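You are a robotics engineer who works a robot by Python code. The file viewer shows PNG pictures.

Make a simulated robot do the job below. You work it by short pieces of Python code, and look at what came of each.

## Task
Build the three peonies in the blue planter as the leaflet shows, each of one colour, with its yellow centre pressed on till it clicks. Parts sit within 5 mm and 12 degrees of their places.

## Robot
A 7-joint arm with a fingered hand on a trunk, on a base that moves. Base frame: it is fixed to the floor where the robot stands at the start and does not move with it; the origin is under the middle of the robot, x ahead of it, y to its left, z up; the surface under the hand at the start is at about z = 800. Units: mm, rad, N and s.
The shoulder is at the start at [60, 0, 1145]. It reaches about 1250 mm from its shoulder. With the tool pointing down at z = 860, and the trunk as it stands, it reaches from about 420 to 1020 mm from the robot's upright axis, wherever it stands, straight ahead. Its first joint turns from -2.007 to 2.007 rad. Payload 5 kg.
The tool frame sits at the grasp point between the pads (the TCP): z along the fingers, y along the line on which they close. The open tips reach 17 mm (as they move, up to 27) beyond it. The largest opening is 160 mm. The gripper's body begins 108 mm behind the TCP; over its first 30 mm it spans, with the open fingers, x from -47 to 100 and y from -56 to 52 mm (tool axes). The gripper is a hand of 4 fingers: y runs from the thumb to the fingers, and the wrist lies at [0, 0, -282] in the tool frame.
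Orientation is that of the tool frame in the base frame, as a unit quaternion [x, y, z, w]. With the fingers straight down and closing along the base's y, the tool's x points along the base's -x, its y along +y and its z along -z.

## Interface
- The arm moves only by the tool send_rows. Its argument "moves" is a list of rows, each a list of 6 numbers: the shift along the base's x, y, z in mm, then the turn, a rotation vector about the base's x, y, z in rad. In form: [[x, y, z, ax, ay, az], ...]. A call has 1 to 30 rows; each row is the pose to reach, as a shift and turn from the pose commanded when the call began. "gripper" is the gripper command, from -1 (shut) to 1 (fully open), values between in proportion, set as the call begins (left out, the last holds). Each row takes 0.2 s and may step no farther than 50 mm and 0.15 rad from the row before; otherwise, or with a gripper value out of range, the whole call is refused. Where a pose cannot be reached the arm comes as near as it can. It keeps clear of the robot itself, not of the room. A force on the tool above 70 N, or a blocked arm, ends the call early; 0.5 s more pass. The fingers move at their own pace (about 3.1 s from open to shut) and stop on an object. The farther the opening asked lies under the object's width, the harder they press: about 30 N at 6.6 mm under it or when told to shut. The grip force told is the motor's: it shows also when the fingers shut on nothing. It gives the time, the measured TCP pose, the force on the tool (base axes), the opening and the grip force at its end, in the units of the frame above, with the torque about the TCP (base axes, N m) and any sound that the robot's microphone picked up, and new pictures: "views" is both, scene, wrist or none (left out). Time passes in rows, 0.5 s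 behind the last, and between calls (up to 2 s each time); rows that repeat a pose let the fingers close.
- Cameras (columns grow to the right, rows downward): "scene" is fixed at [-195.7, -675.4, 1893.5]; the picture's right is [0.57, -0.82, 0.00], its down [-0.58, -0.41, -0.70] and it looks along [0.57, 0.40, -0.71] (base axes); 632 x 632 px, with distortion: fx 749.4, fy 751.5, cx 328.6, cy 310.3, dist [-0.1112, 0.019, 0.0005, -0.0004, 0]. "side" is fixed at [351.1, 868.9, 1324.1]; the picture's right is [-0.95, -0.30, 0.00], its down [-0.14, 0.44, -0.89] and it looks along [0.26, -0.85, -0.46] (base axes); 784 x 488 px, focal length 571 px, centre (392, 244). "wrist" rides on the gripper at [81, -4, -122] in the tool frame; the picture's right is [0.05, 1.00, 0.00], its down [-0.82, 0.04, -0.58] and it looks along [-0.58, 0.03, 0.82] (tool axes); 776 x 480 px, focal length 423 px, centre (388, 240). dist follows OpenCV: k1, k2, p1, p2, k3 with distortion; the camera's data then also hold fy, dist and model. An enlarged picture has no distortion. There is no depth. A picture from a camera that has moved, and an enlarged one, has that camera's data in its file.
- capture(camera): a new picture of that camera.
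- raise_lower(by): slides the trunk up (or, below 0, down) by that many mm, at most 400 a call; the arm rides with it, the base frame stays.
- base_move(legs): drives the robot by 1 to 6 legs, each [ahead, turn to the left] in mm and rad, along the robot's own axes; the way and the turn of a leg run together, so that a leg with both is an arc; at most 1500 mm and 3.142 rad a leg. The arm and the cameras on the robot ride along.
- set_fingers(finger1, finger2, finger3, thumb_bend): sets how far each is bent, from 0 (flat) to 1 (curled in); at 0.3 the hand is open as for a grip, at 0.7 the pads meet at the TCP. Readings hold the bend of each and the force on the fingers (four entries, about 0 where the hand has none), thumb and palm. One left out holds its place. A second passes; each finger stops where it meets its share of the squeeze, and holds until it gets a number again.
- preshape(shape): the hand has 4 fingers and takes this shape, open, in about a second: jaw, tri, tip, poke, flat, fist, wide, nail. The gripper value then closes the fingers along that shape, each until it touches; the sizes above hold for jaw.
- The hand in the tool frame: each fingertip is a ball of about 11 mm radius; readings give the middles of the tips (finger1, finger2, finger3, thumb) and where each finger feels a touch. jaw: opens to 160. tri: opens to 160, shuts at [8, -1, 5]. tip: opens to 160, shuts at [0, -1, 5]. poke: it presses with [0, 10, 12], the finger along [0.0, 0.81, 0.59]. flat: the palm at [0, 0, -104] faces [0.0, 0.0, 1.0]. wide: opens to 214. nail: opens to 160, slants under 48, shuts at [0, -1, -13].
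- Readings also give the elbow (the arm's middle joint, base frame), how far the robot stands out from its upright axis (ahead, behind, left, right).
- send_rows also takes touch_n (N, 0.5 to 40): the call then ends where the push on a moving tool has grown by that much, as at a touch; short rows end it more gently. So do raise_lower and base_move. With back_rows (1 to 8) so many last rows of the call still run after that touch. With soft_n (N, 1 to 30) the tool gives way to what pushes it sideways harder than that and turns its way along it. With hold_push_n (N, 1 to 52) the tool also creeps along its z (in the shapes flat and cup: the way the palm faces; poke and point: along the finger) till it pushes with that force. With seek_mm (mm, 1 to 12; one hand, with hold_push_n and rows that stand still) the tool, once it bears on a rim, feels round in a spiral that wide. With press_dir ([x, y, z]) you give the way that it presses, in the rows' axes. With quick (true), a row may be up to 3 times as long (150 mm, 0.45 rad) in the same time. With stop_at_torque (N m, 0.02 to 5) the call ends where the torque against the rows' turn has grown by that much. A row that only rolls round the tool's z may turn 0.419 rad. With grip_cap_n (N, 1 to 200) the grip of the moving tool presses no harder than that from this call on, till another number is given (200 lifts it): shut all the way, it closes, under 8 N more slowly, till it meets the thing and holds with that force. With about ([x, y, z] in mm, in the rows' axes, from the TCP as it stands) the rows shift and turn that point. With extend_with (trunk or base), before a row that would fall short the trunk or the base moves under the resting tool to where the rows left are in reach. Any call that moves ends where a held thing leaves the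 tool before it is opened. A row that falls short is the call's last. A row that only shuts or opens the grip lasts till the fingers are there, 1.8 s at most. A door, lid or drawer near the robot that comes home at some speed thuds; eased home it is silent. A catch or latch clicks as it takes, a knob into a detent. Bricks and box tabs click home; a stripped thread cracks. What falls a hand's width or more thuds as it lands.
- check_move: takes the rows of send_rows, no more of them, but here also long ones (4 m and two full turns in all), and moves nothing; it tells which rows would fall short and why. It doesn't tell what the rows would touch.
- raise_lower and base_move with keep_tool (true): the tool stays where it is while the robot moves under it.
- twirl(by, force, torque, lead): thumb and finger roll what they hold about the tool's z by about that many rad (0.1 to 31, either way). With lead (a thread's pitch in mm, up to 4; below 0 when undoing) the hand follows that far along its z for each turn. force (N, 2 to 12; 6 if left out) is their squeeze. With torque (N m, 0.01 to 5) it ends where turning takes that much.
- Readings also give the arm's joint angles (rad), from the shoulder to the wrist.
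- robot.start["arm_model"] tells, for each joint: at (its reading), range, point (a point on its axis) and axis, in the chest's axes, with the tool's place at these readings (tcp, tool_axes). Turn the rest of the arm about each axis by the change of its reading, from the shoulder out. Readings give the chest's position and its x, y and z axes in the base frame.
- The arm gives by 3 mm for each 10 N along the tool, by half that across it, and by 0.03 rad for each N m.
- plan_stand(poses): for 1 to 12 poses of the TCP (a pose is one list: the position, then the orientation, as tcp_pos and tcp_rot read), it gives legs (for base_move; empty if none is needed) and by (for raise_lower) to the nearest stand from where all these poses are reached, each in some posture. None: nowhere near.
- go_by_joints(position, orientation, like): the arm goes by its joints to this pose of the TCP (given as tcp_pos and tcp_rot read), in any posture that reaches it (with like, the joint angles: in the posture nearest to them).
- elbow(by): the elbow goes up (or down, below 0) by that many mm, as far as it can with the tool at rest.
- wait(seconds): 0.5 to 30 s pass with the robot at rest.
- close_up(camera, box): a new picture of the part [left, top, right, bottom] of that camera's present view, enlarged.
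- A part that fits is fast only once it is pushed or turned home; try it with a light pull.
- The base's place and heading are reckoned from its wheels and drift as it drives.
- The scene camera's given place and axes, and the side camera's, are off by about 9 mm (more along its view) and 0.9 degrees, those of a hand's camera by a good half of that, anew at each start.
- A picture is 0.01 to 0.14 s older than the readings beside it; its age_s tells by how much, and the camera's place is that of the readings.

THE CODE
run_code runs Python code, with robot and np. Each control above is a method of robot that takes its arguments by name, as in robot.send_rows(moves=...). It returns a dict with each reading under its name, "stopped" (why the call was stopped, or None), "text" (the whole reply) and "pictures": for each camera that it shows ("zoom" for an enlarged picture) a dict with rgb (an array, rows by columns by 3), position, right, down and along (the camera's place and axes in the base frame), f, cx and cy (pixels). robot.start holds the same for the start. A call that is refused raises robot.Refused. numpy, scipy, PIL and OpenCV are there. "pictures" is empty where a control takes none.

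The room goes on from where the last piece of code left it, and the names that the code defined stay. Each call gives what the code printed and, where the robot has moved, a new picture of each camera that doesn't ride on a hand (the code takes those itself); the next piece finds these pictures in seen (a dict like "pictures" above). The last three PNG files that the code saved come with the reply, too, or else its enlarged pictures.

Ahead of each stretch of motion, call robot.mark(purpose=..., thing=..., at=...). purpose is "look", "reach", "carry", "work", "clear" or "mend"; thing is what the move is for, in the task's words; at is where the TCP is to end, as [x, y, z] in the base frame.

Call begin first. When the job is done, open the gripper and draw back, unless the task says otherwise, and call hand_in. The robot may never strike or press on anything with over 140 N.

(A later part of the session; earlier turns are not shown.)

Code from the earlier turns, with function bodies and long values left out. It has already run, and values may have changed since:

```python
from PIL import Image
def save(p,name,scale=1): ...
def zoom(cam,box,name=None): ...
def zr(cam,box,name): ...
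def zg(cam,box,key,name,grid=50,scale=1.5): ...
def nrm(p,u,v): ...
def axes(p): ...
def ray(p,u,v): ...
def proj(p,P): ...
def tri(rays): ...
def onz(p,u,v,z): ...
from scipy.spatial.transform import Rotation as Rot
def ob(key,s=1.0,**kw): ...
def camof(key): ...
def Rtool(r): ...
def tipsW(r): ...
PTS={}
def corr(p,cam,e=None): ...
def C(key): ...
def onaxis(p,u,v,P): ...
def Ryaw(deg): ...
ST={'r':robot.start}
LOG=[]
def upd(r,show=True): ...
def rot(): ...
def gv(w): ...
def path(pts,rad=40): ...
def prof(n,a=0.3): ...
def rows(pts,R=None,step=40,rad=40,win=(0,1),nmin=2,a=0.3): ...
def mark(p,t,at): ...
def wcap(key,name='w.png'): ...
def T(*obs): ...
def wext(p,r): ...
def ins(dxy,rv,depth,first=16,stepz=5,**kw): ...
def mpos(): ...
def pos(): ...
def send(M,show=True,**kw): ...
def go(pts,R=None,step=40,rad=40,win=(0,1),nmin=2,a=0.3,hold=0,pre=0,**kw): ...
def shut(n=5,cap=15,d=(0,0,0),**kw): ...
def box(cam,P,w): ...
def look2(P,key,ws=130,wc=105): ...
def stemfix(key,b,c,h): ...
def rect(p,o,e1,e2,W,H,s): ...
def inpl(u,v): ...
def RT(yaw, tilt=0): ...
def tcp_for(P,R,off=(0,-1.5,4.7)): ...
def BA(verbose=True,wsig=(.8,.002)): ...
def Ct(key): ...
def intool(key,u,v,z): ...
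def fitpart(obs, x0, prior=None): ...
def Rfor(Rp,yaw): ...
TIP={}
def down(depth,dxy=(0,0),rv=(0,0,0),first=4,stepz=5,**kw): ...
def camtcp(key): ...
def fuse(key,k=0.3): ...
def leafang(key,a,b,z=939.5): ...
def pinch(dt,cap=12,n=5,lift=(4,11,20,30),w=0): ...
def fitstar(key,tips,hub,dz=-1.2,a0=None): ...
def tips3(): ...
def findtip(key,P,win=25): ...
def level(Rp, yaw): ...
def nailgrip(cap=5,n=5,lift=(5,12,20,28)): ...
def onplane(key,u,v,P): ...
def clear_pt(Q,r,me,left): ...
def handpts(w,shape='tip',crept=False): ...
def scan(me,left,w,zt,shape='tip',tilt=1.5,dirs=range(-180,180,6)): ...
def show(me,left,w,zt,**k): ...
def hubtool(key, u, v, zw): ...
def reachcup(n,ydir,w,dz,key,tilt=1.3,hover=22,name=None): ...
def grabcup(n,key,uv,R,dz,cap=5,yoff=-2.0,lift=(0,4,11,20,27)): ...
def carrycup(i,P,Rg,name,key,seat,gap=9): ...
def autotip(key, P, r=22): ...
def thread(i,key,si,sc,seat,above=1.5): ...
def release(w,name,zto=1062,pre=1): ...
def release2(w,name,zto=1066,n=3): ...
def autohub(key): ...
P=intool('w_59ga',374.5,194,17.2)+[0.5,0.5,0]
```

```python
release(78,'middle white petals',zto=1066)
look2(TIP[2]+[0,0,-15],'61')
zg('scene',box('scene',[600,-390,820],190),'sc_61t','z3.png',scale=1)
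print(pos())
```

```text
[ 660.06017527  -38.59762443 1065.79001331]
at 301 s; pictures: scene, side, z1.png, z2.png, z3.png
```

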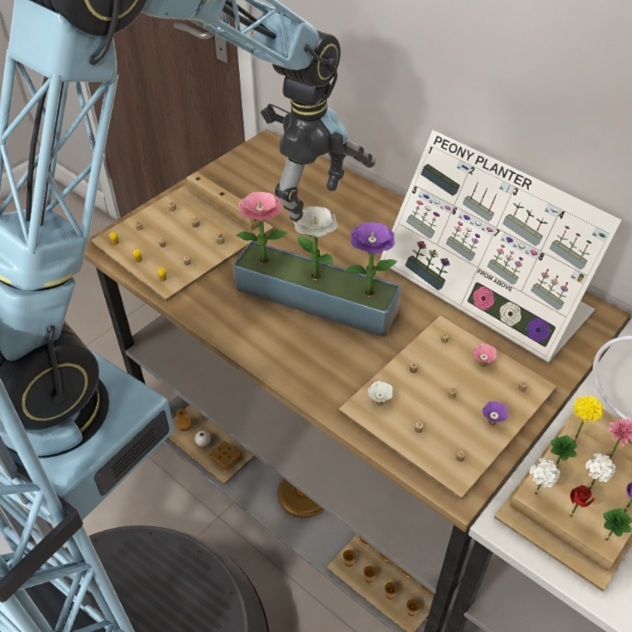

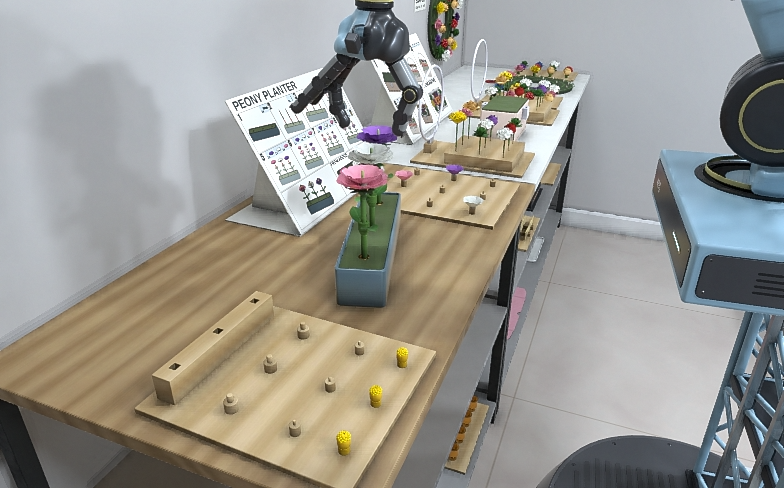

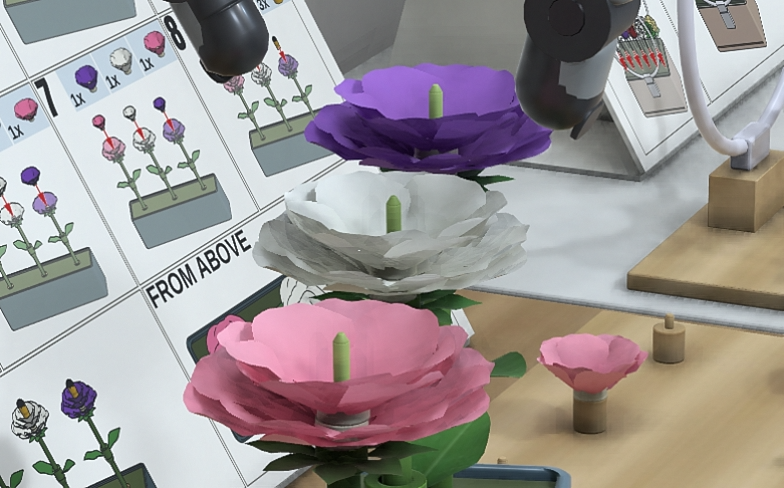

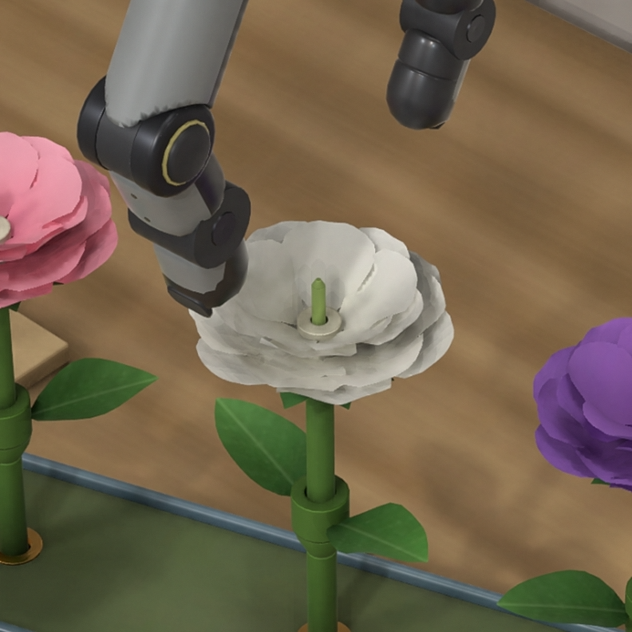

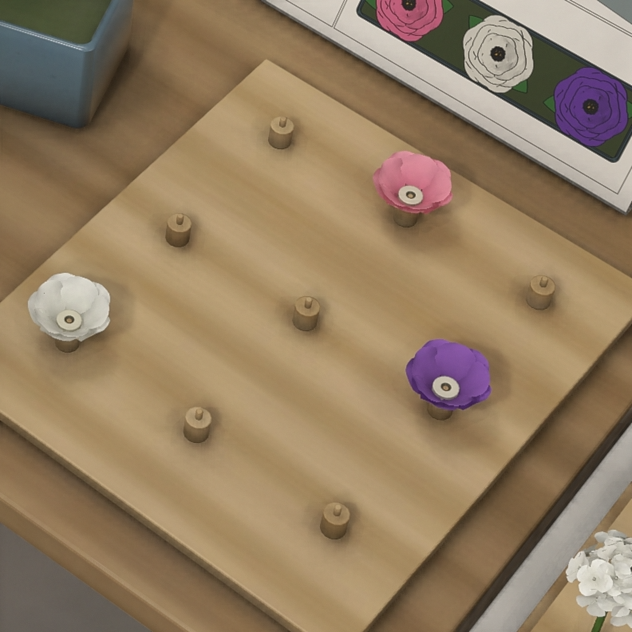

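```python
for i,l in enumerate(LOG):
    if 'nail' in str(l.get('shape')):
        e=(Rot.from_quat(l['tcp_rot'])*Rot.from_quat([0,1,0,0]).inv()).as_euler('zyx',degrees=True)
        print(i,l['clock'],np.round(l['tcp_pos'],1),e.round(1),'w',l['gripper_width'],'gf',l['gripper_force'],l['fingertips'],l['finger forces'],l.get('touch'))
print({k:np.round(v,1) for k,v in PTS.items()})
for n in ['PS','WS','VS']: print(n,proj(C('sc_61t'),PTS[n]))
```

```text
39 136.7 [ 682.2 -142.5 1052.6] [-100.7   -1.7   -0.6] w 160.1 gf 0.1 [[29.7, 123.6, -13.5], [0.6, 84.7, 8.8], [-30.2, 124.5, -15.2], [-0.9, -88.3, 6.3]] [0.1, 0.1, 0.0, 0.1, 0.0, 0.1] None
40 143.3 [524.7  54.1 835.8] [ 5.8  0.2 -0. ] w 48.5 gf 0.1 [[28.8, 122.2, -12.2], [-0.1, 34.0, -12.0], [-29.8, 123.1, -13.8], [0.5, -35.5, -13.6]] [0.1, 0.0, 0.0, 0.1, 0.1, 0.0] None
41 143.8 [524.6  54.  835.9] [ 5.8  0.2 -0. ] w 48.5 gf 0.1 [[28.8, 122.2, -12.2], [-0.1, 34.0, -12.0], [-29.8, 123.1, -13.8], [0.5, -35.5, -13.6]] [0.0, 0.0, 0.0, 0.1, 0.0, 0.0] None
42 145.5 [532.8 -45.4 813.9] [ 4.  -0.1  0. ] w 48.5 gf 0.1 [[28.8, 122.2, -12.2], [-0.1, 34.0, -12.0], [-29.8, 123.1, -13.8], [0.5, -35.5, -13.6]] [0.0, 0.0, 0.0, 0.1, 0.0, 0.0] None
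43 147.3 [531.6 -44.3 798.8] [ 4.  -0.1  0. ] w 48.1 gf 0.0 [[28.8, 122.2, -12.2], [-0.1, 34.0, -12.0], [-29.8, 123.1, -13.8], [0.5, -35.5, -13.6]] [0.0, 1.4, 0.0, 0.0, 0.0, 0.0] [None, [3.3, 27.6, -1.1], None, None]
44 148.8 [531.3 -44.5 799.9] [ 4.  -0.4  0.8] w 36.4 gf 5.2 [[30.2, 113.8, -6.0], [-0.5, 27.8, -12.5], [-29.8, 113.9, -4.8], [0.0, -31.2, -14.2]] [3.0, 3.4, 4.6, 0.0, 6.1, 0.1] [[30.2, 112.6, 2.4], [-0.6, 20.3, -8.3], [-30.2, 113.7, 2.5], [0.2, -23.9, -4.2]]
45 150.6 [532.6 -44.6 822.6] [ 4.  -0.2 -0.1] w 35.1 gf 4.9 [[30.4, 100.2, 1.6], [-0.5, 27.8, -12.5], [-30.3, 104.7, -0.1], [0.0, -30.3, -13.3]] [0.0, 6.3, 0.0, 0.1, 5.7, 0.0] [None, [-0.8, 21.7, -3.4], None, [1.0, -22.1, -2.4]]
46 157.7 [ 685.1 -150.1 1029.7] [-100.4   -0.6   -0.1] w 35.1 gf 4.7 [[30.4, 100.2, 1.6], [-0.5, 27.8, -12.5], [-30.3, 104.7, -0.1], [0.0, -30.3, -13.3]] [0.0, 7.6, 0.0, 0.0, 6.5, 0.0] [None, [0.0, 22.9, -2.9], None, [-0.9, -22.0, -2.9]]
47 160.7 [ 683.7 -150.   986.4] [-100.4   -0.6   -0.1] w 34.8 gf 4.9 [[30.4, 100.2, 1.6], [-0.5, 27.8, -12.5], [-30.3, 104.7, -0.1], [0.0, -30.3, -13.3]] [0.0, 9.0, 0.1, 0.0, 8.6, 0.0] [None, [-0.6, 21.8, -2.5], None, [0.2, -22.5, -3.7]]
48 163.0 [ 683.7 -148.7 1047.7] [-101.    0.   -0.] w 47.7 gf 0.0 [[29.4, 124.1, -13.7], [-0.3, 34.1, -12.6], [-29.8, 120.3, -11.5], [1.0, -36.2, -14.1]] [0.0, 0.1, 0.1, 0.1, 0.1, 0.0] None
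49 168.6 [607.  415.8 841. ] [-69.6   0.1   0.3] w 47.9 gf 0.1 [[29.4, 124.1, -13.7], [-0.3, 34.1, -12.6], [-29.8, 123.2, -14.6], [1.0, -36.2, -14.1]] [0.1, 0.1, 0.1, 0.0, 0.1, 0.0] None
50 169.8 [607.2 415.6 823.1] [-69.6   0.1   0.3] w 47.9 gf 0.0 [[29.4, 124.1, -13.7], [-0.3, 34.1, -12.6], [-29.8, 123.2, -14.6], [1.0, -36.2, -14.1]] [0.0, 0.1, 0.1, 0.0, 0.1, 0.0] None
51 171.9 [606.8 416.6 853. ] [-69.6  -0.    0.3] w 34.3 gf 4.4 [[30.1, 102.6, 0.5], [0.0, 27.3, -11.9], [-30.3, 102.9, 0.4], [0.0, -31.2, -13.7]] [0.1, 6.3, 0.1, 0.0, 5.7, 0.1] [None, [2.9, 21.2, -2.8], None, [-2.9, -23.1, -2.8]]
52 176.9 [ 661.8  -40.2 1031.7] [-96.6  -0.5  -0.4] w 34.1 gf 5.2 [[29.8, 100.2, 2.1], [-0.3, 27.5, -10.8], [-30.4, 100.0, 2.0], [0.0, -31.2, -13.7]] [0.0, 7.5, 0.0, 0.0, 5.9, 0.0] [None, [2.6, 22.0, -2.1], None, [-2.4, -23.2, -3.4]]
53 180.1 [660.3 -38.9 986.8] [-96.6  -0.6  -0.4] w 34.2 gf 4.1 [[29.8, 100.2, 2.1], [-0.1, 28.4, -11.4], [-30.4, 100.0, 2.0], [0.0, -31.2, -13.7]] [0.0, 8.6, 0.0, 0.1, 7.2, 0.0] [None, [1.5, 22.1, -3.7], None, [-3.2, -21.8, -3.4]]
54 182.2 [ 659.3  -38.2 1048.4] [-96.6   0.3   0. ] w 48.7 gf 0.1 [[29.9, 122.4, -13.5], [-0.3, 34.1, -11.3], [-30.1, 125.0, -15.1], [0.0, -35.4, -13.7]] [0.0, 0.0, 0.0, 0.0, 0.0, 0.1] None
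55 186.5 [597.3 331.7 837.5] [-30.   -0.1   0.2] w 48.7 gf 0.2 [[30.4, 121.8, -12.8], [-0.3, 34.1, -11.3], [-30.1, 125.0, -15.1], [0.0, -35.4, -13.7]] [0.0, 0.0, 0.0, 0.1, 0.0, 0.0] None
56 187.5 [596.1 332.6 822. ] [-30.   -0.1   0.2] w 48.7 gf 0.1 [[30.4, 121.8, -12.8], [-0.3, 34.1, -11.3], [-30.1, 125.0, -15.1], [0.0, -35.4, -13.7]] [0.0, 0.0, 0.1, 0.0, 0.1, 0.0] None
57 189.4 [595.3 332.8 844.6] [-30.   -0.1   0.2] w 34.6 gf 5.0 [[30.1, 102.8, 0.3], [-0.4, 26.0, -12.2], [-30.3, 105.2, -1.5], [1.0, -29.5, -13.6]] [0.0, 4.6, 0.0, 0.0, 4.1, 0.0] [None, [0.3, 22.0, -3.9], None, [-0.4, -22.3, -3.6]]
58 192.9 [ 635.4   71.1 1030.3] [-100.6   -0.2    0.1] w 34.0 gf 5.0 [[30.6, 100.3, 2.7], [-0.4, 26.0, -12.2], [-29.7, 99.7, 2.4], [1.0, -29.5, -13.6]] [0.1, 7.4, 0.0, 0.1, 7.1, 0.0] [None, [-0.6, 22.5, -3.6], None, [0.2, -20.7, -4.5]]
59 196.0 [635.8  74.1 987.5] [-100.6   -0.4    0. ] w 34.5 gf 5.0 [[30.6, 100.3, 2.7], [-0.1, 28.1, -11.8], [-29.7, 99.7, 2.4], [0.7, -29.8, -13.3]] [0.0, 8.6, 0.0, 0.0, 8.1, 0.0] [None, [-0.3, 22.2, -2.5], None, [-0.3, -21.2, -3.8]]
60 198.5 [ 636.7   75.3 1054.8] [-98.   -0.2  -0.2] w 47.7 gf 0.0 [[30.1, 123.9, -15.0], [-0.2, 34.2, -11.4], [-29.8, 122.4, -13.6], [0.0, -36.3, -13.2]] [0.0, 0.1, 0.0, 0.1, 0.1, 0.1] None
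{'B1': array([773.8, 417.6, 848.8]), 'H1': array([637.5,  74. , 869. ]), 'H2': array([660.9, -38.4, 869. ]), 'H3': array([ 684.3, -150.8,  869. ]), 'K1': array([607. , 415. , 830.2]), 'K2': array([595.7, 331. , 830.2]), 'K3': array([584.7, 246.7, 830.2]), 'L1': array([705.6, 375.6, 823.5]), 'L1a': array([753.1, 396.5, 828.8]), 'L1b': array([658.3, 354.8, 829.4]), 'L2': array([690. , 318.4, 837.5]), 'L2a': array([741.2, 312. , 843.3]), 'L2b': array([638.8, 325.1, 843.2]), 'L3': array([679. , 234.4, 837.5]), 'L3a': array([730.1, 227.4, 843.3]), 'L3b': array([627.6, 241. , 843.3]), 'PL': array([ 490.8, -463.9,  830.7]), 'PM': array([ 610.7, -298.9,  830.5]), 'PS': array([ 699.2, -398.6,  831. ]), 'S1b': array([784.6, 392.1, 848.9]), 'S1t': array([ 785. ,  391.4, 1011.3]), 'S2b': array([773.9, 307.5, 849.1]), 'S2t': array([ 774. ,  307.5, 1011.3]), 'S3b': array([762.5, 223.1, 848.9]), 'S3t': array([ 762.8,  223.3, 1011.3]), 'VL': array([ 709.9, -310.5,  830.7]), 'VM': array([ 501.5, -375.3,  830.5]), 'VS': array([ 589.9, -475.2,  831. ]), 'WL': array([ 600.3, -387.1,  830.7]), 'WM': array([ 689.6, -486.8,  830.5]), 'WS': array([ 511.5, -287.1,  831. ]), 'f1_0': array([ 547.8, -184.4, 1064.1]), 'f2_0': array([ 577.4, -183.8, 1064.6]), 'f3_0': array([ 608.3, -183.1, 1064.2]), 'peg': array([701. , 402.5, 833.1]), 'th_0': array([ 577.9, -366.5, 1066.6]), 'f2_1': array([ 792.1,  220.9, 1038.9]), 'f3_1': array([ 884. ,  190.4, 1059.1]), 'th_1': array([ 725. ,  220.9, 1040.5]), 'C1': array([540.9, 423.1, 833.4]), 'C2': array([529.7, 339.2, 833.3]), 'C3': array([518.5, 255.2, 833.5])}
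PS [410.42685609 194.84584924]
WS [ 68.80177654 319.03993146]
VS [445.79804591 386.68662927]
at 301 s; pictures: none, as the robot has not moved
```

```python
def reachnail(n,ydir,key,name,dz=5.5,hover=20,w=50):
    V=PTS[n]; R=RT(ydir-90,0)
    g=tcp_for([V[0]-0.7,V[1]-0.7,V[2]+dz],R,off=(0,-1.0,0))
    mark('reach',name,g)
    if 'nail' not in str(ST['r']['shape']): upd(robot.preshape(shape='nail'),False)
    p=pos()
    go([[g[0],g[1],p[2]+2],g+[0,0,hover]],R=R,w=w,step=40,rad=110,win=(0,0.7))
    wcap('w_'+key); fuse('w_'+key)
    zg('wrist',[200,80,580,315],'w_'+key+'a','z3.png',scale=1)
    look2(V+[0,0,15],key,ws=110,wc=110)
    print(proj(C('w_'+key+'a'),V)); return R
Rn=reachnail('PS',60.8,'62','small pink petals')
```

```text
t 305.8 pos [ 698.2 -397.8  856.7] ypr [-29.07   0.19   0.17] F [0.6, 0.0, -0.2] T [0.0, 0.02, 0.02] w 50.0 gf 0.1 stop None
   tips [[29.8, 125.7, -14.5], [-0.4, 35.2, -10.6], [-30.1, 123.2, -12.9], [0.2, -37.7, -12.4]] ff [0.0, 0.0, 0.1, 0.1, 0.1, 0.0]
   > joints allow a turn about the tool's z of: [5.236, -2.094]
   est [ 698.5 -398.1  856.6] meas-pred [-0.8  0.7  0.2]
   fused [ 698.8 -397.9  856.5] cam [ 699.6 -397.5  856.2]
[376.44278764 231.10427346]
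at 306 s; pictures: scene, side, z3.png, z1.png, z2.png
```

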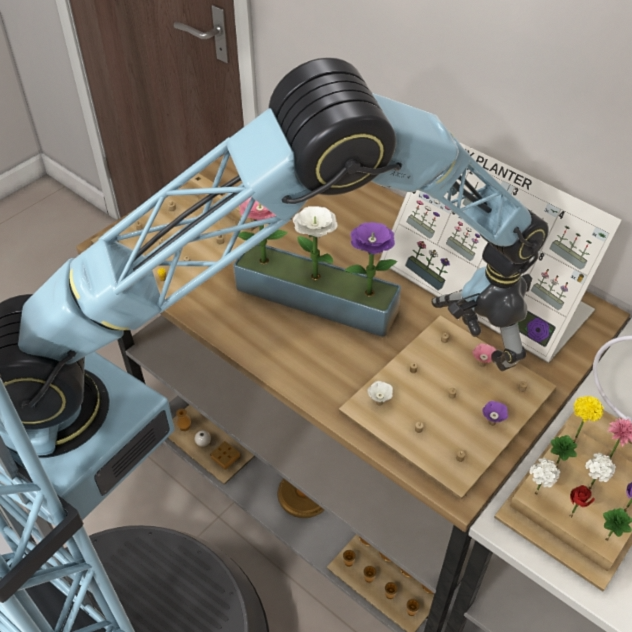

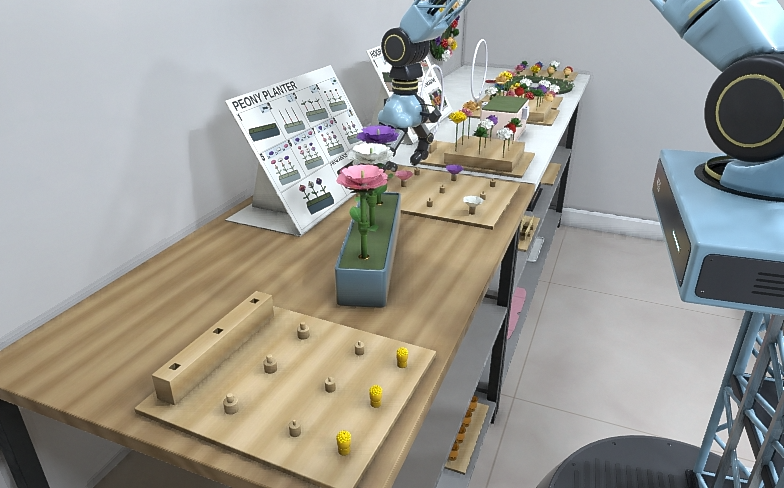

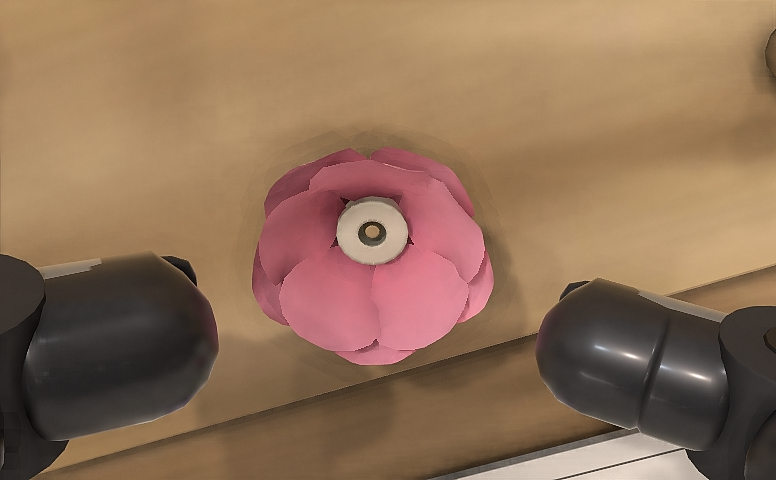

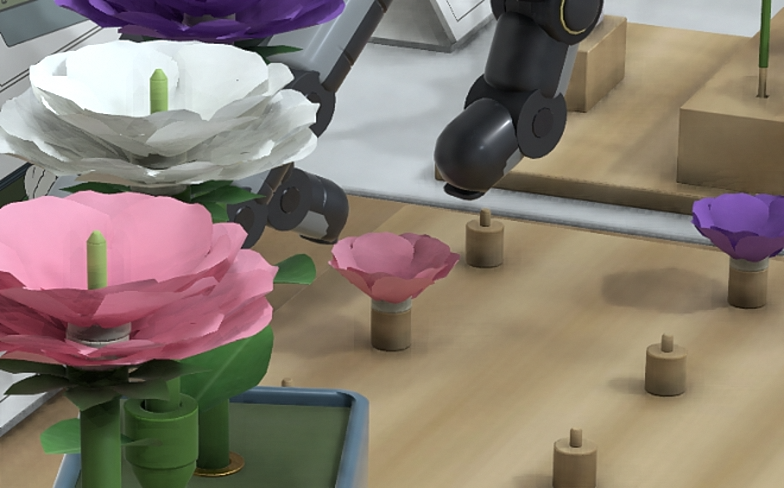

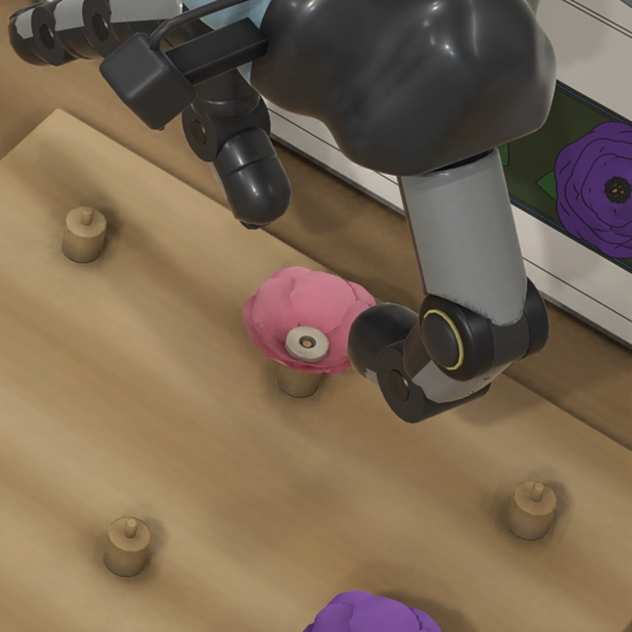

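```python
def grabnail(n,key,uv,R,dz=5.5,cap=5,yoff=-1.0,lift=(0,4,11,20,28)):
    V=PTS[n]
    Pt,Pw=hubtool('w_'+key+'a',*uv,V[2]); print(Pt.round(1),Pw.round(1))
    g=tcp_for([Pw[0],Pw[1],V[2]+dz],R,off=(0,yoff,0))
    go([[g[0],g[1],g[2]+10],g],R=R,step=12,show=False)
    z=pos()[2]-V[2]
    send([[0,0,0]]+[[0,0,x] for x in lift],w=0,grip_cap_n=cap)
    print('touch',ST['r']['touch'])
    k=key+'g'; wcap('w_'+k,None)
    zg('wrist',[200,110,580,345],'w_'+k+'a','z3.png',scale=1)
    look2(pos(),k,ws=110,wc=110)
    print('hub depth in tool',z); return z
zt=grabnail('PS','62',(372.3,231),Rn)
```

```text
[-0.4 -1.4 25.5] [ 698.5 -399.2  831. ]
t 309.0 pos [ 699.8 -397.4  864.5] ypr [-29.07   0.08   0.14] F [0.0, 0.5, -0.1] T [0.0, 0.02, 0.01] w 32.0 gf 4.7 stop None
   tips [[29.8, 101.1, 2.0], [-0.3, 25.6, -10.7], [-29.9, 109.3, -2.6], [-0.7, -30.3, -14.9]] ff [0.0, 4.9, 0.0, 0.0, 4.9, 0.0]
   > touch: [-, [-0.7, 19.6, -3.7], -, [-0.1, -22.1, -2.8]]
   > joints allow a turn about the tool's z of: [5.236, -2.094]
   est [ 699.3 -398.2  864.4] meas-pred [0.8 1.2 0.2]
touch [None, [-0.7, 19.6, -3.7], None, [-0.1, -22.1, -2.8]]
hub depth in tool 5.326309162986263
at 309 s; pictures: scene, side, z3.png, z1.png, z2.png
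```

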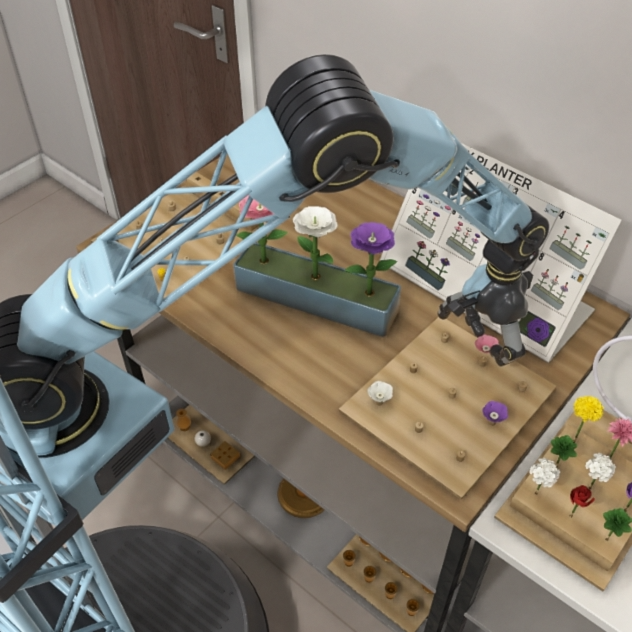

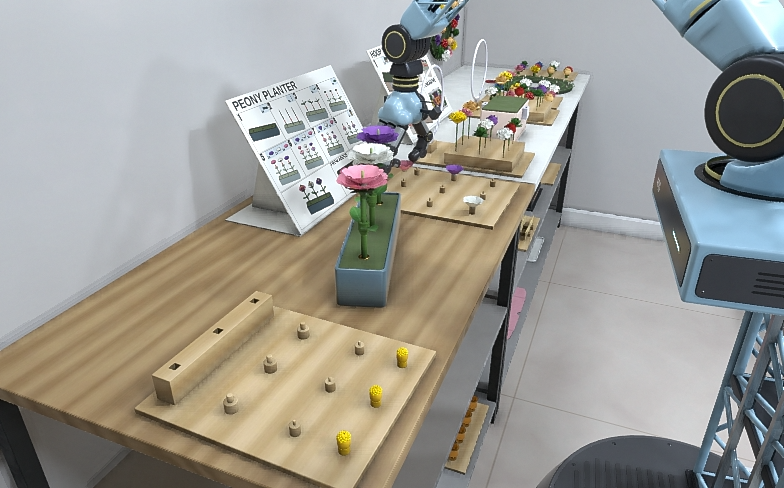

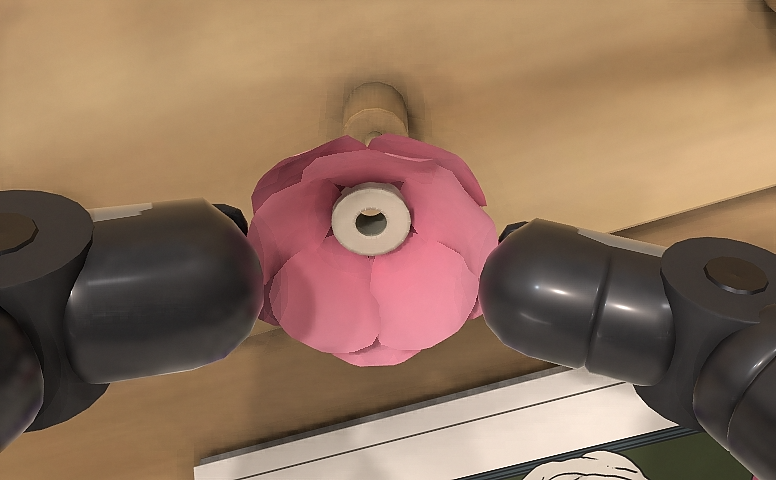

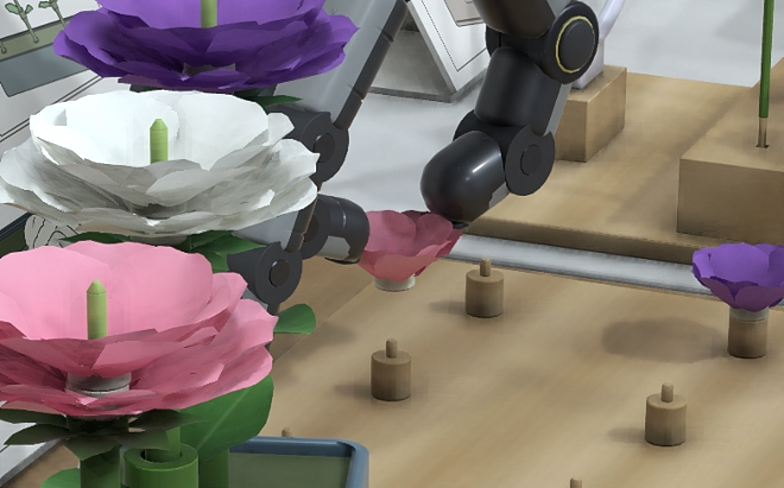

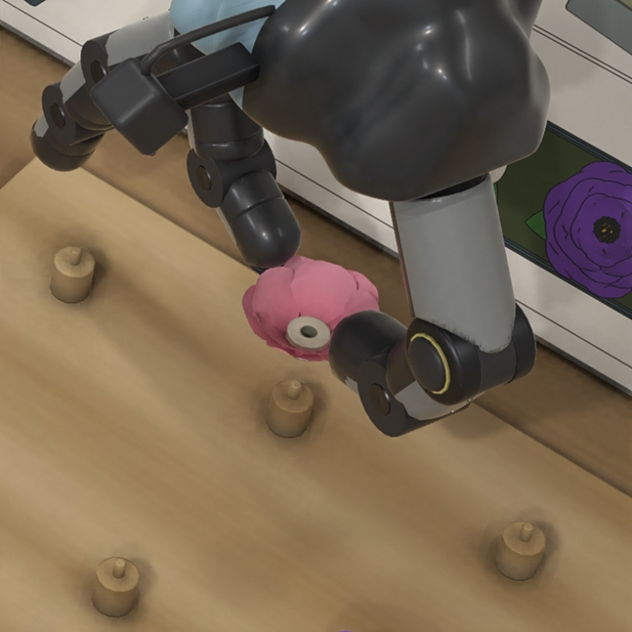

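```python
for z in [5,6,7,8,9]: print(z,intool('w_62ga',371.5,218.3,z).round(2), proj(C('sc_62g'),pos()+rot().apply(intool('w_62ga',371.5,218.3,z))).round(1))
h=T(('sc_62g',309,332),('w_62ga',371.5,218.3)); print(h, rot().inv().apply(h[0]-pos()))
# hub diameter: before
for key,u0,u1,v,z in [('w_62a',336,408.5,231,25.5),('w_62ga',331.5,412,218.3,7)]:
    print(np.linalg.norm(intool(key,u0,v,z)-intool(key,u1,v,z)))
```

```text
5 [ 1.38 -1.46  5.  ] [307.  329.4]
6 [ 0.75 -1.43  6.  ] [308.1 330.7]
7 [ 0.13 -1.41  7.  ] [309.1 332.1]
8 [-0.49 -1.39  8.  ] [310.2 333.4]
9 [-1.12 -1.37  9.  ] [311.3 334.7]
(array([ 696.9, -400. ,  859.7]), array([0.3, 0.3])) [ 1.18250774 -2.77410716  4.68363867]
13.890957004474199
13.982204681368579
at 309 s; pictures: none, as the robot has not moved
```

```python
carrycup(1,np.array([0.1,-1.4,7.0]),RT(-82.5,0),'small pink petals','63',1013,gap=8)
print(ST['r']['touch'])
```

```text
t 314.8 pos [ 638.    74.4 1043.9] ypr [-82.87   0.08  -0.09] F [0.7, 0.5, 0.1] T [0.03, 0.01, 0.02] w 31.9 gf 5.3 stop None
   tips [[29.6, 99.9, 1.8], [-0.3, 25.6, -10.7], [-31.1, 109.7, -3.2], [-0.7, -30.3, -14.9]] ff [0.0, 5.3, 0.1, 0.0, 4.8, 0.0]
   > touch: [-, [-0.4, 20.4, -3.1], -, [0.7, -21.7, -3.9]]
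   > joints allow a turn about the tool's z of: [4.014, -4.014]
   est [ 638.2   74.2 1043.9] meas-pred [-0.5  0.6 -0.1]
tip [394.79527757 260.81498082] [318.75276529 330.90858221]
hub aim [393.68872    205.46862072] [315.79458285 292.74907654]
[None, [-0.4, 20.4, -3.1], None, [0.7, -21.7, -3.9]]
at 315 s; pictures: scene, side, z1.png, z2.png, z3.png
```

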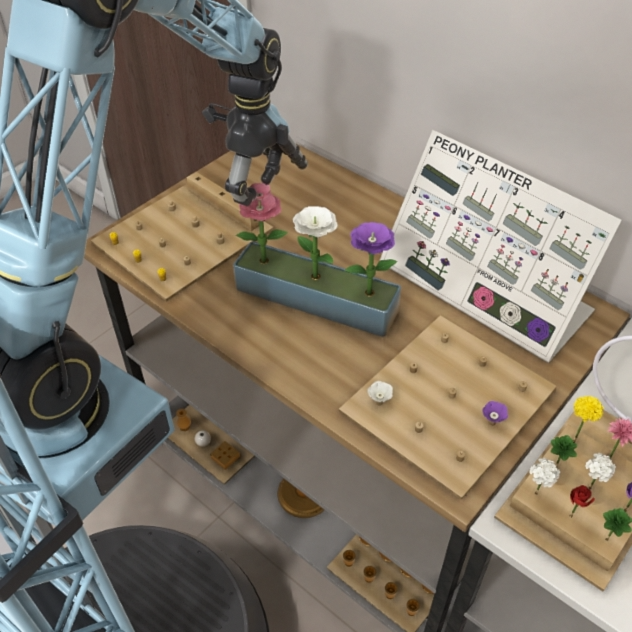

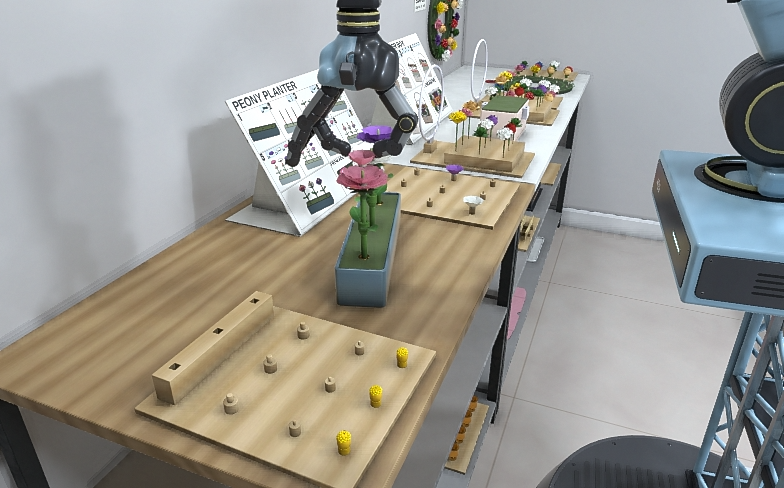

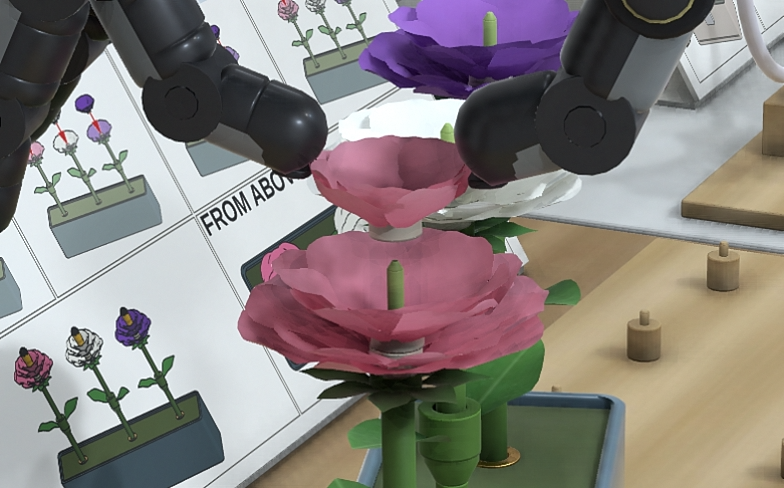

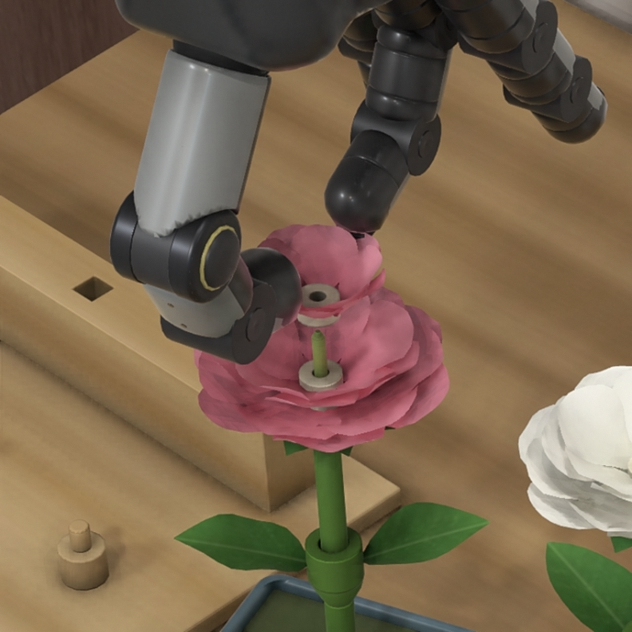

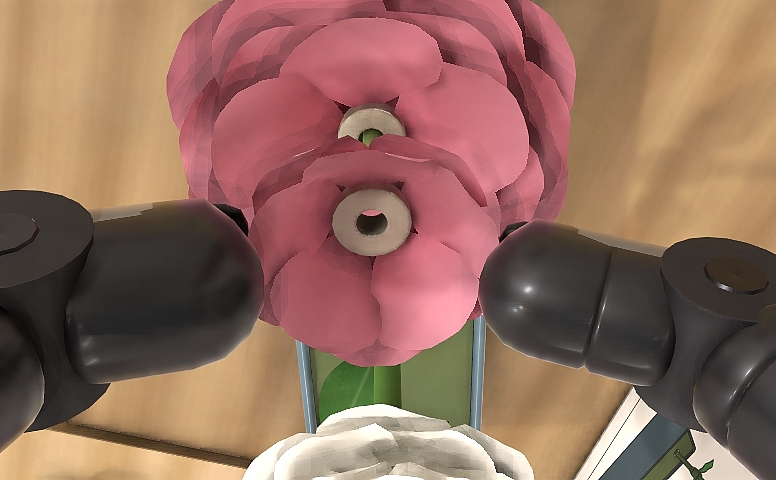

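```python
thread(1,'63',(396,208.5),(317.5,297),1013,above=2.0)
print(ST['r']['touch'])
```

```text
(array([ 636.8,   72.8, 1035.9]), array([0.01, 0.01])) [0.3 0.9] in tool [-1.2 -1.5  8. ]
t 316.3 pos [ 637.5   73.9 1023.9] ypr [-82.87  -0.11  -0.4 ] F [0.2, 0.2, -0.7] T [0.03, -0.02, 0.0] w 31.9 gf 5.0 stop None
   tips [[29.6, 99.9, 1.8], [-0.3, 25.6, -10.7], [-31.1, 109.7, -3.2], [-0.7, -30.3, -14.9]] ff [0.0, 5.3, 0.1, 0.0, 5.0, 0.0]
   > touch: [-, [0.1, 20.4, -2.8], -, [-0.3, -22.1, -4.5]]
   > joints allow a turn about the tool's z of: [4.014, -4.014]
   est [ 638.2   74.6 1023.3] meas-pred [-1.  -1.2  0.9]
went [ -0.1   0.5 -20.6]
[None, [0.1, 20.4, -2.8], None, [-0.3, -22.1, -4.5]]
at 316 s; pictures: scene, side, z1.png, z2.png, z3.png
```

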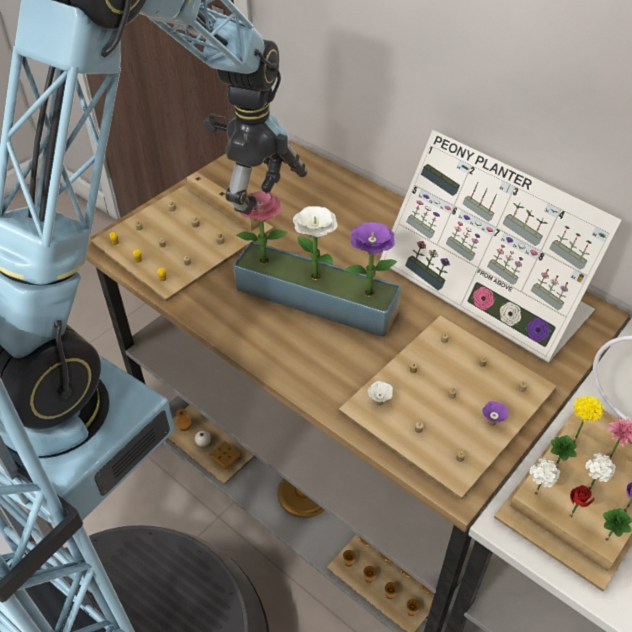

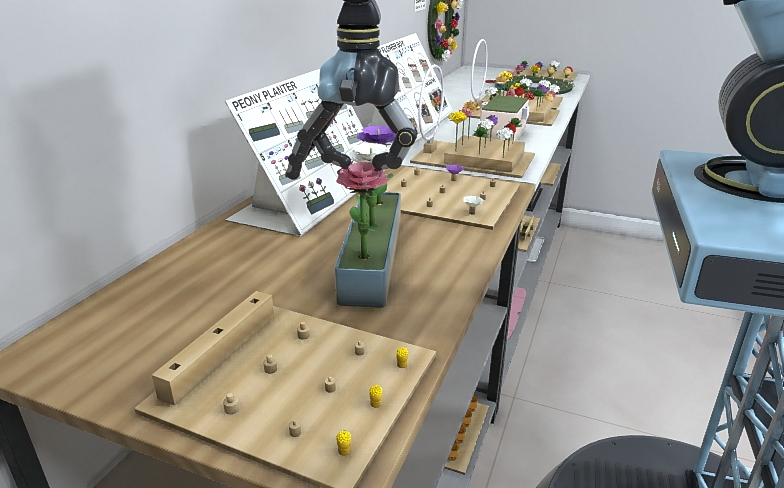

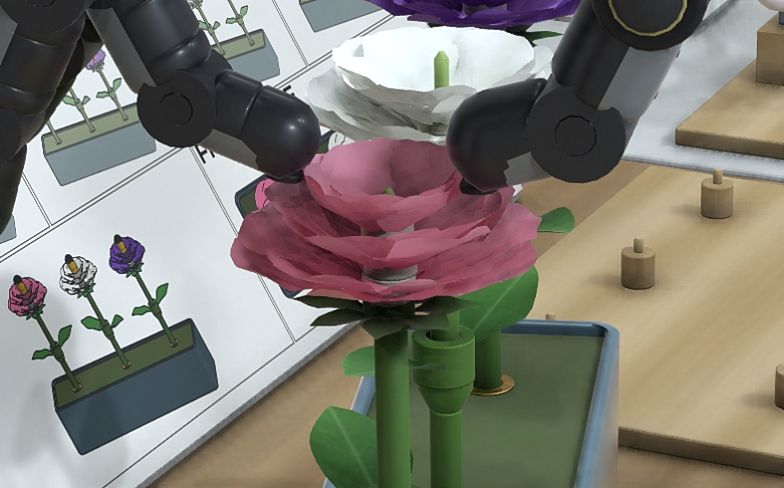

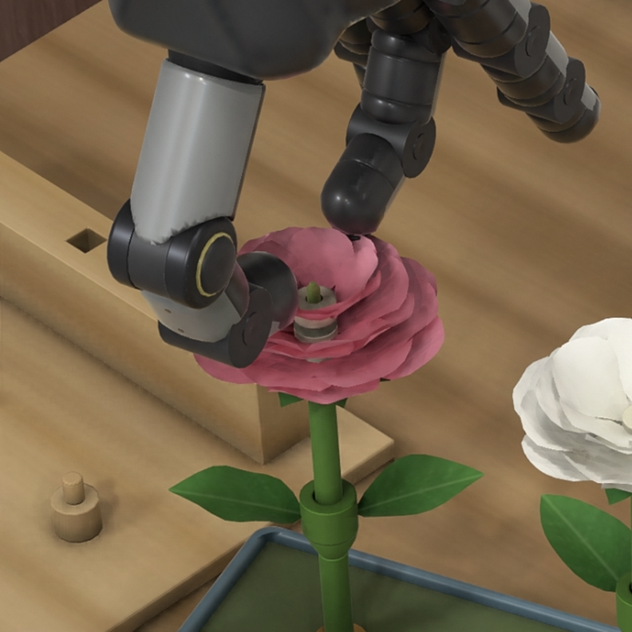

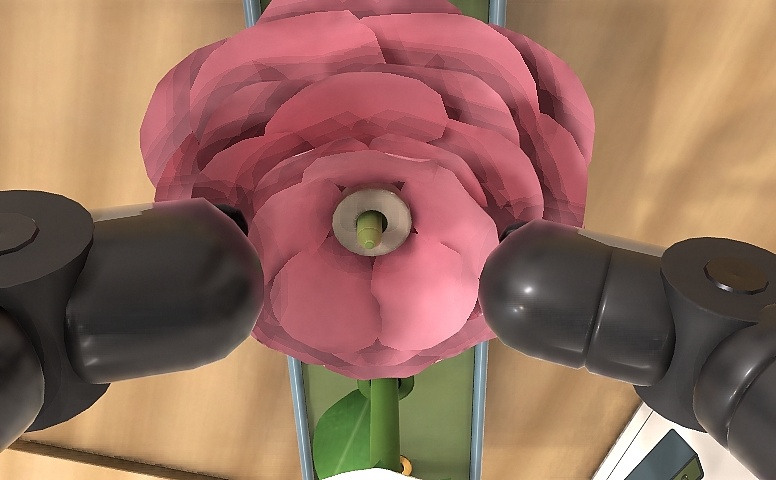

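```python
release(50,'small pink petals',zto=1062)
look2(TIP[1]+[0,0,-15],'64c')
Image.open('z2.png').save('z4.png')
Rn=reachnail('WS',-29.2,'64','small white petals')
look2(TIP[1]+[0,0,-15],'64e')
zg('wrist',[200,80,580,315],'w_64a','z3.png',scale=1);
```

```text
t 322.6 pos [ 512.8 -288.5  855.7] ypr [-119.23    0.12    0.2 ] F [0.4, 0.2, 0.4] T [-0.02, -0.01, -0.01] w 49.8 gf 0.1 stop None
   tips [[29.5, 124.1, -14.6], [0.1, 35.5, -10.2], [-30.8, 124.5, -15.1], [0.0, -37.8, -13.6]] ff [0.0, 0.0, 0.0, 0.1, 0.1, 0.0]
   > joints allow a turn about the tool's z of: [4.014, -4.014]
   est [ 512.4 -288.4  856. ] meas-pred [ 1.1 -0.2 -0.8]
   fused [ 512.5 -288.4  855.9] cam [ 512.7 -288.3  855.6]
[371.650179   231.61652423]
at 323 s; pictures: scene, side, z1.png, z2.png, z3.png
```

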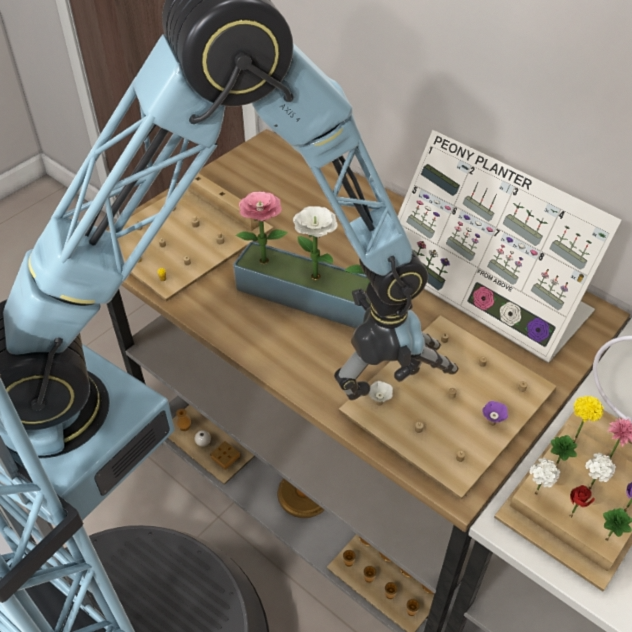

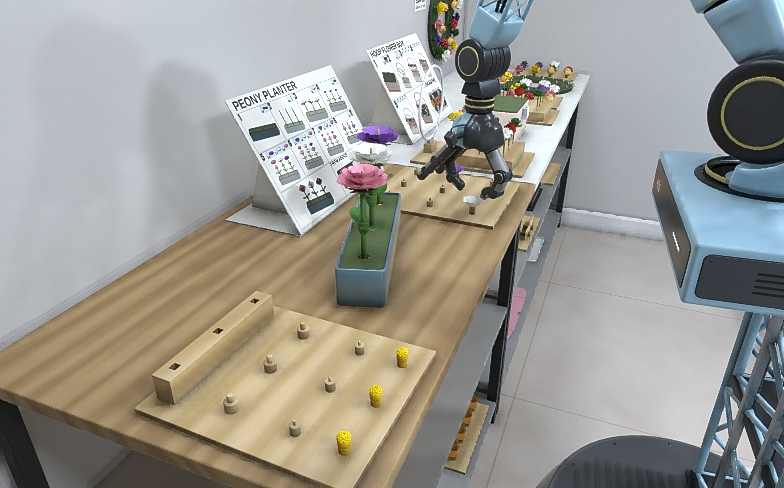

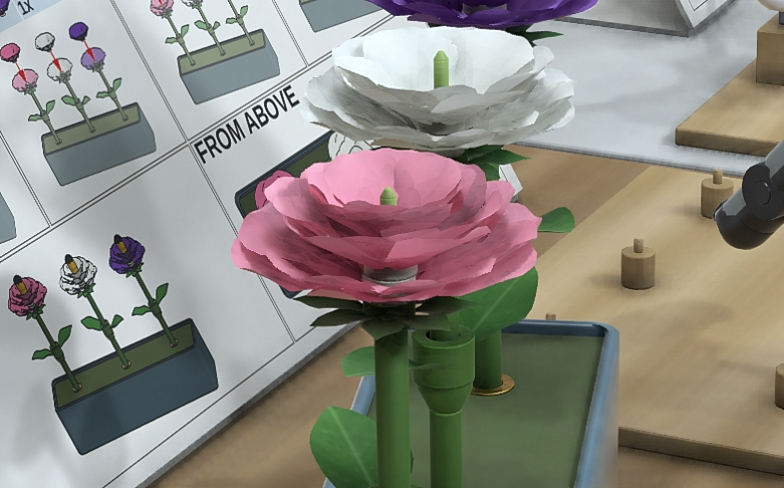

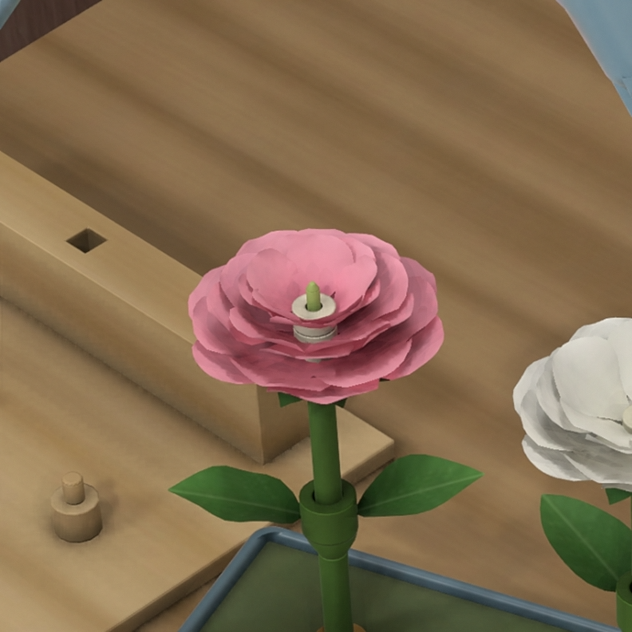

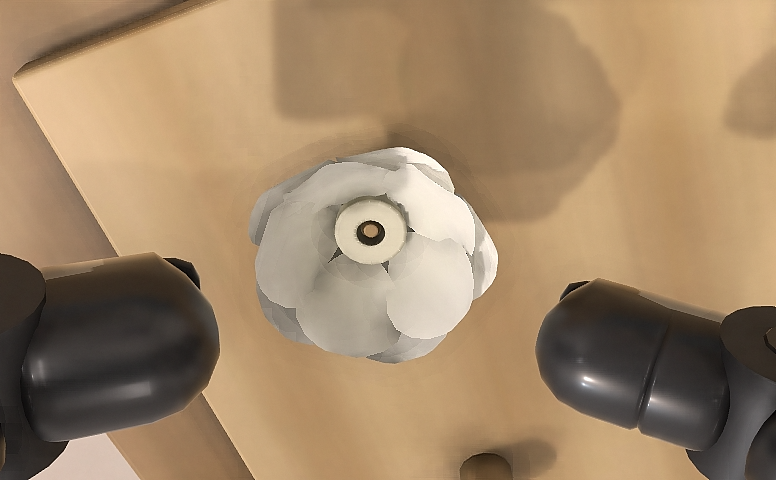

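```python
zt=grabnail('WS','64',(370.8,231),Rn)
```

```text
[-0.1 -1.7 24.9] [ 510.9 -287.6  831. ]
t 326.0 pos [ 510.8 -288.3  865.1] ypr [-119.17   -0.06   -0.1 ] F [-0.7, 0.2, 0.1] T [0.01, 0.02, -0.01] w 33.8 gf 4.7 stop None
   tips [[30.5, 99.8, 2.5], [0.1, 25.7, -11.8], [-29.6, 99.4, 2.6], [0.4, -29.7, -13.9]] ff [0.0, 3.8, 0.1, 0.0, 3.7, 0.0]
   > touch: [-, [-0.3, 20.5, -3.5], -, [0.4, -22.2, -3.5]]
   > joints allow a turn about the tool's z of: [4.014, -4.014]
   est [ 511.2 -288.5  864.8] meas-pred [-0.6  0.2  0.5]
touch [None, [-0.3, 20.5, -3.5], None, [0.4, -22.2, -3.5]]
hub depth in tool 5.609682696138179
at 326 s; pictures: scene, side, z3.png, z1.png, z2.png
```

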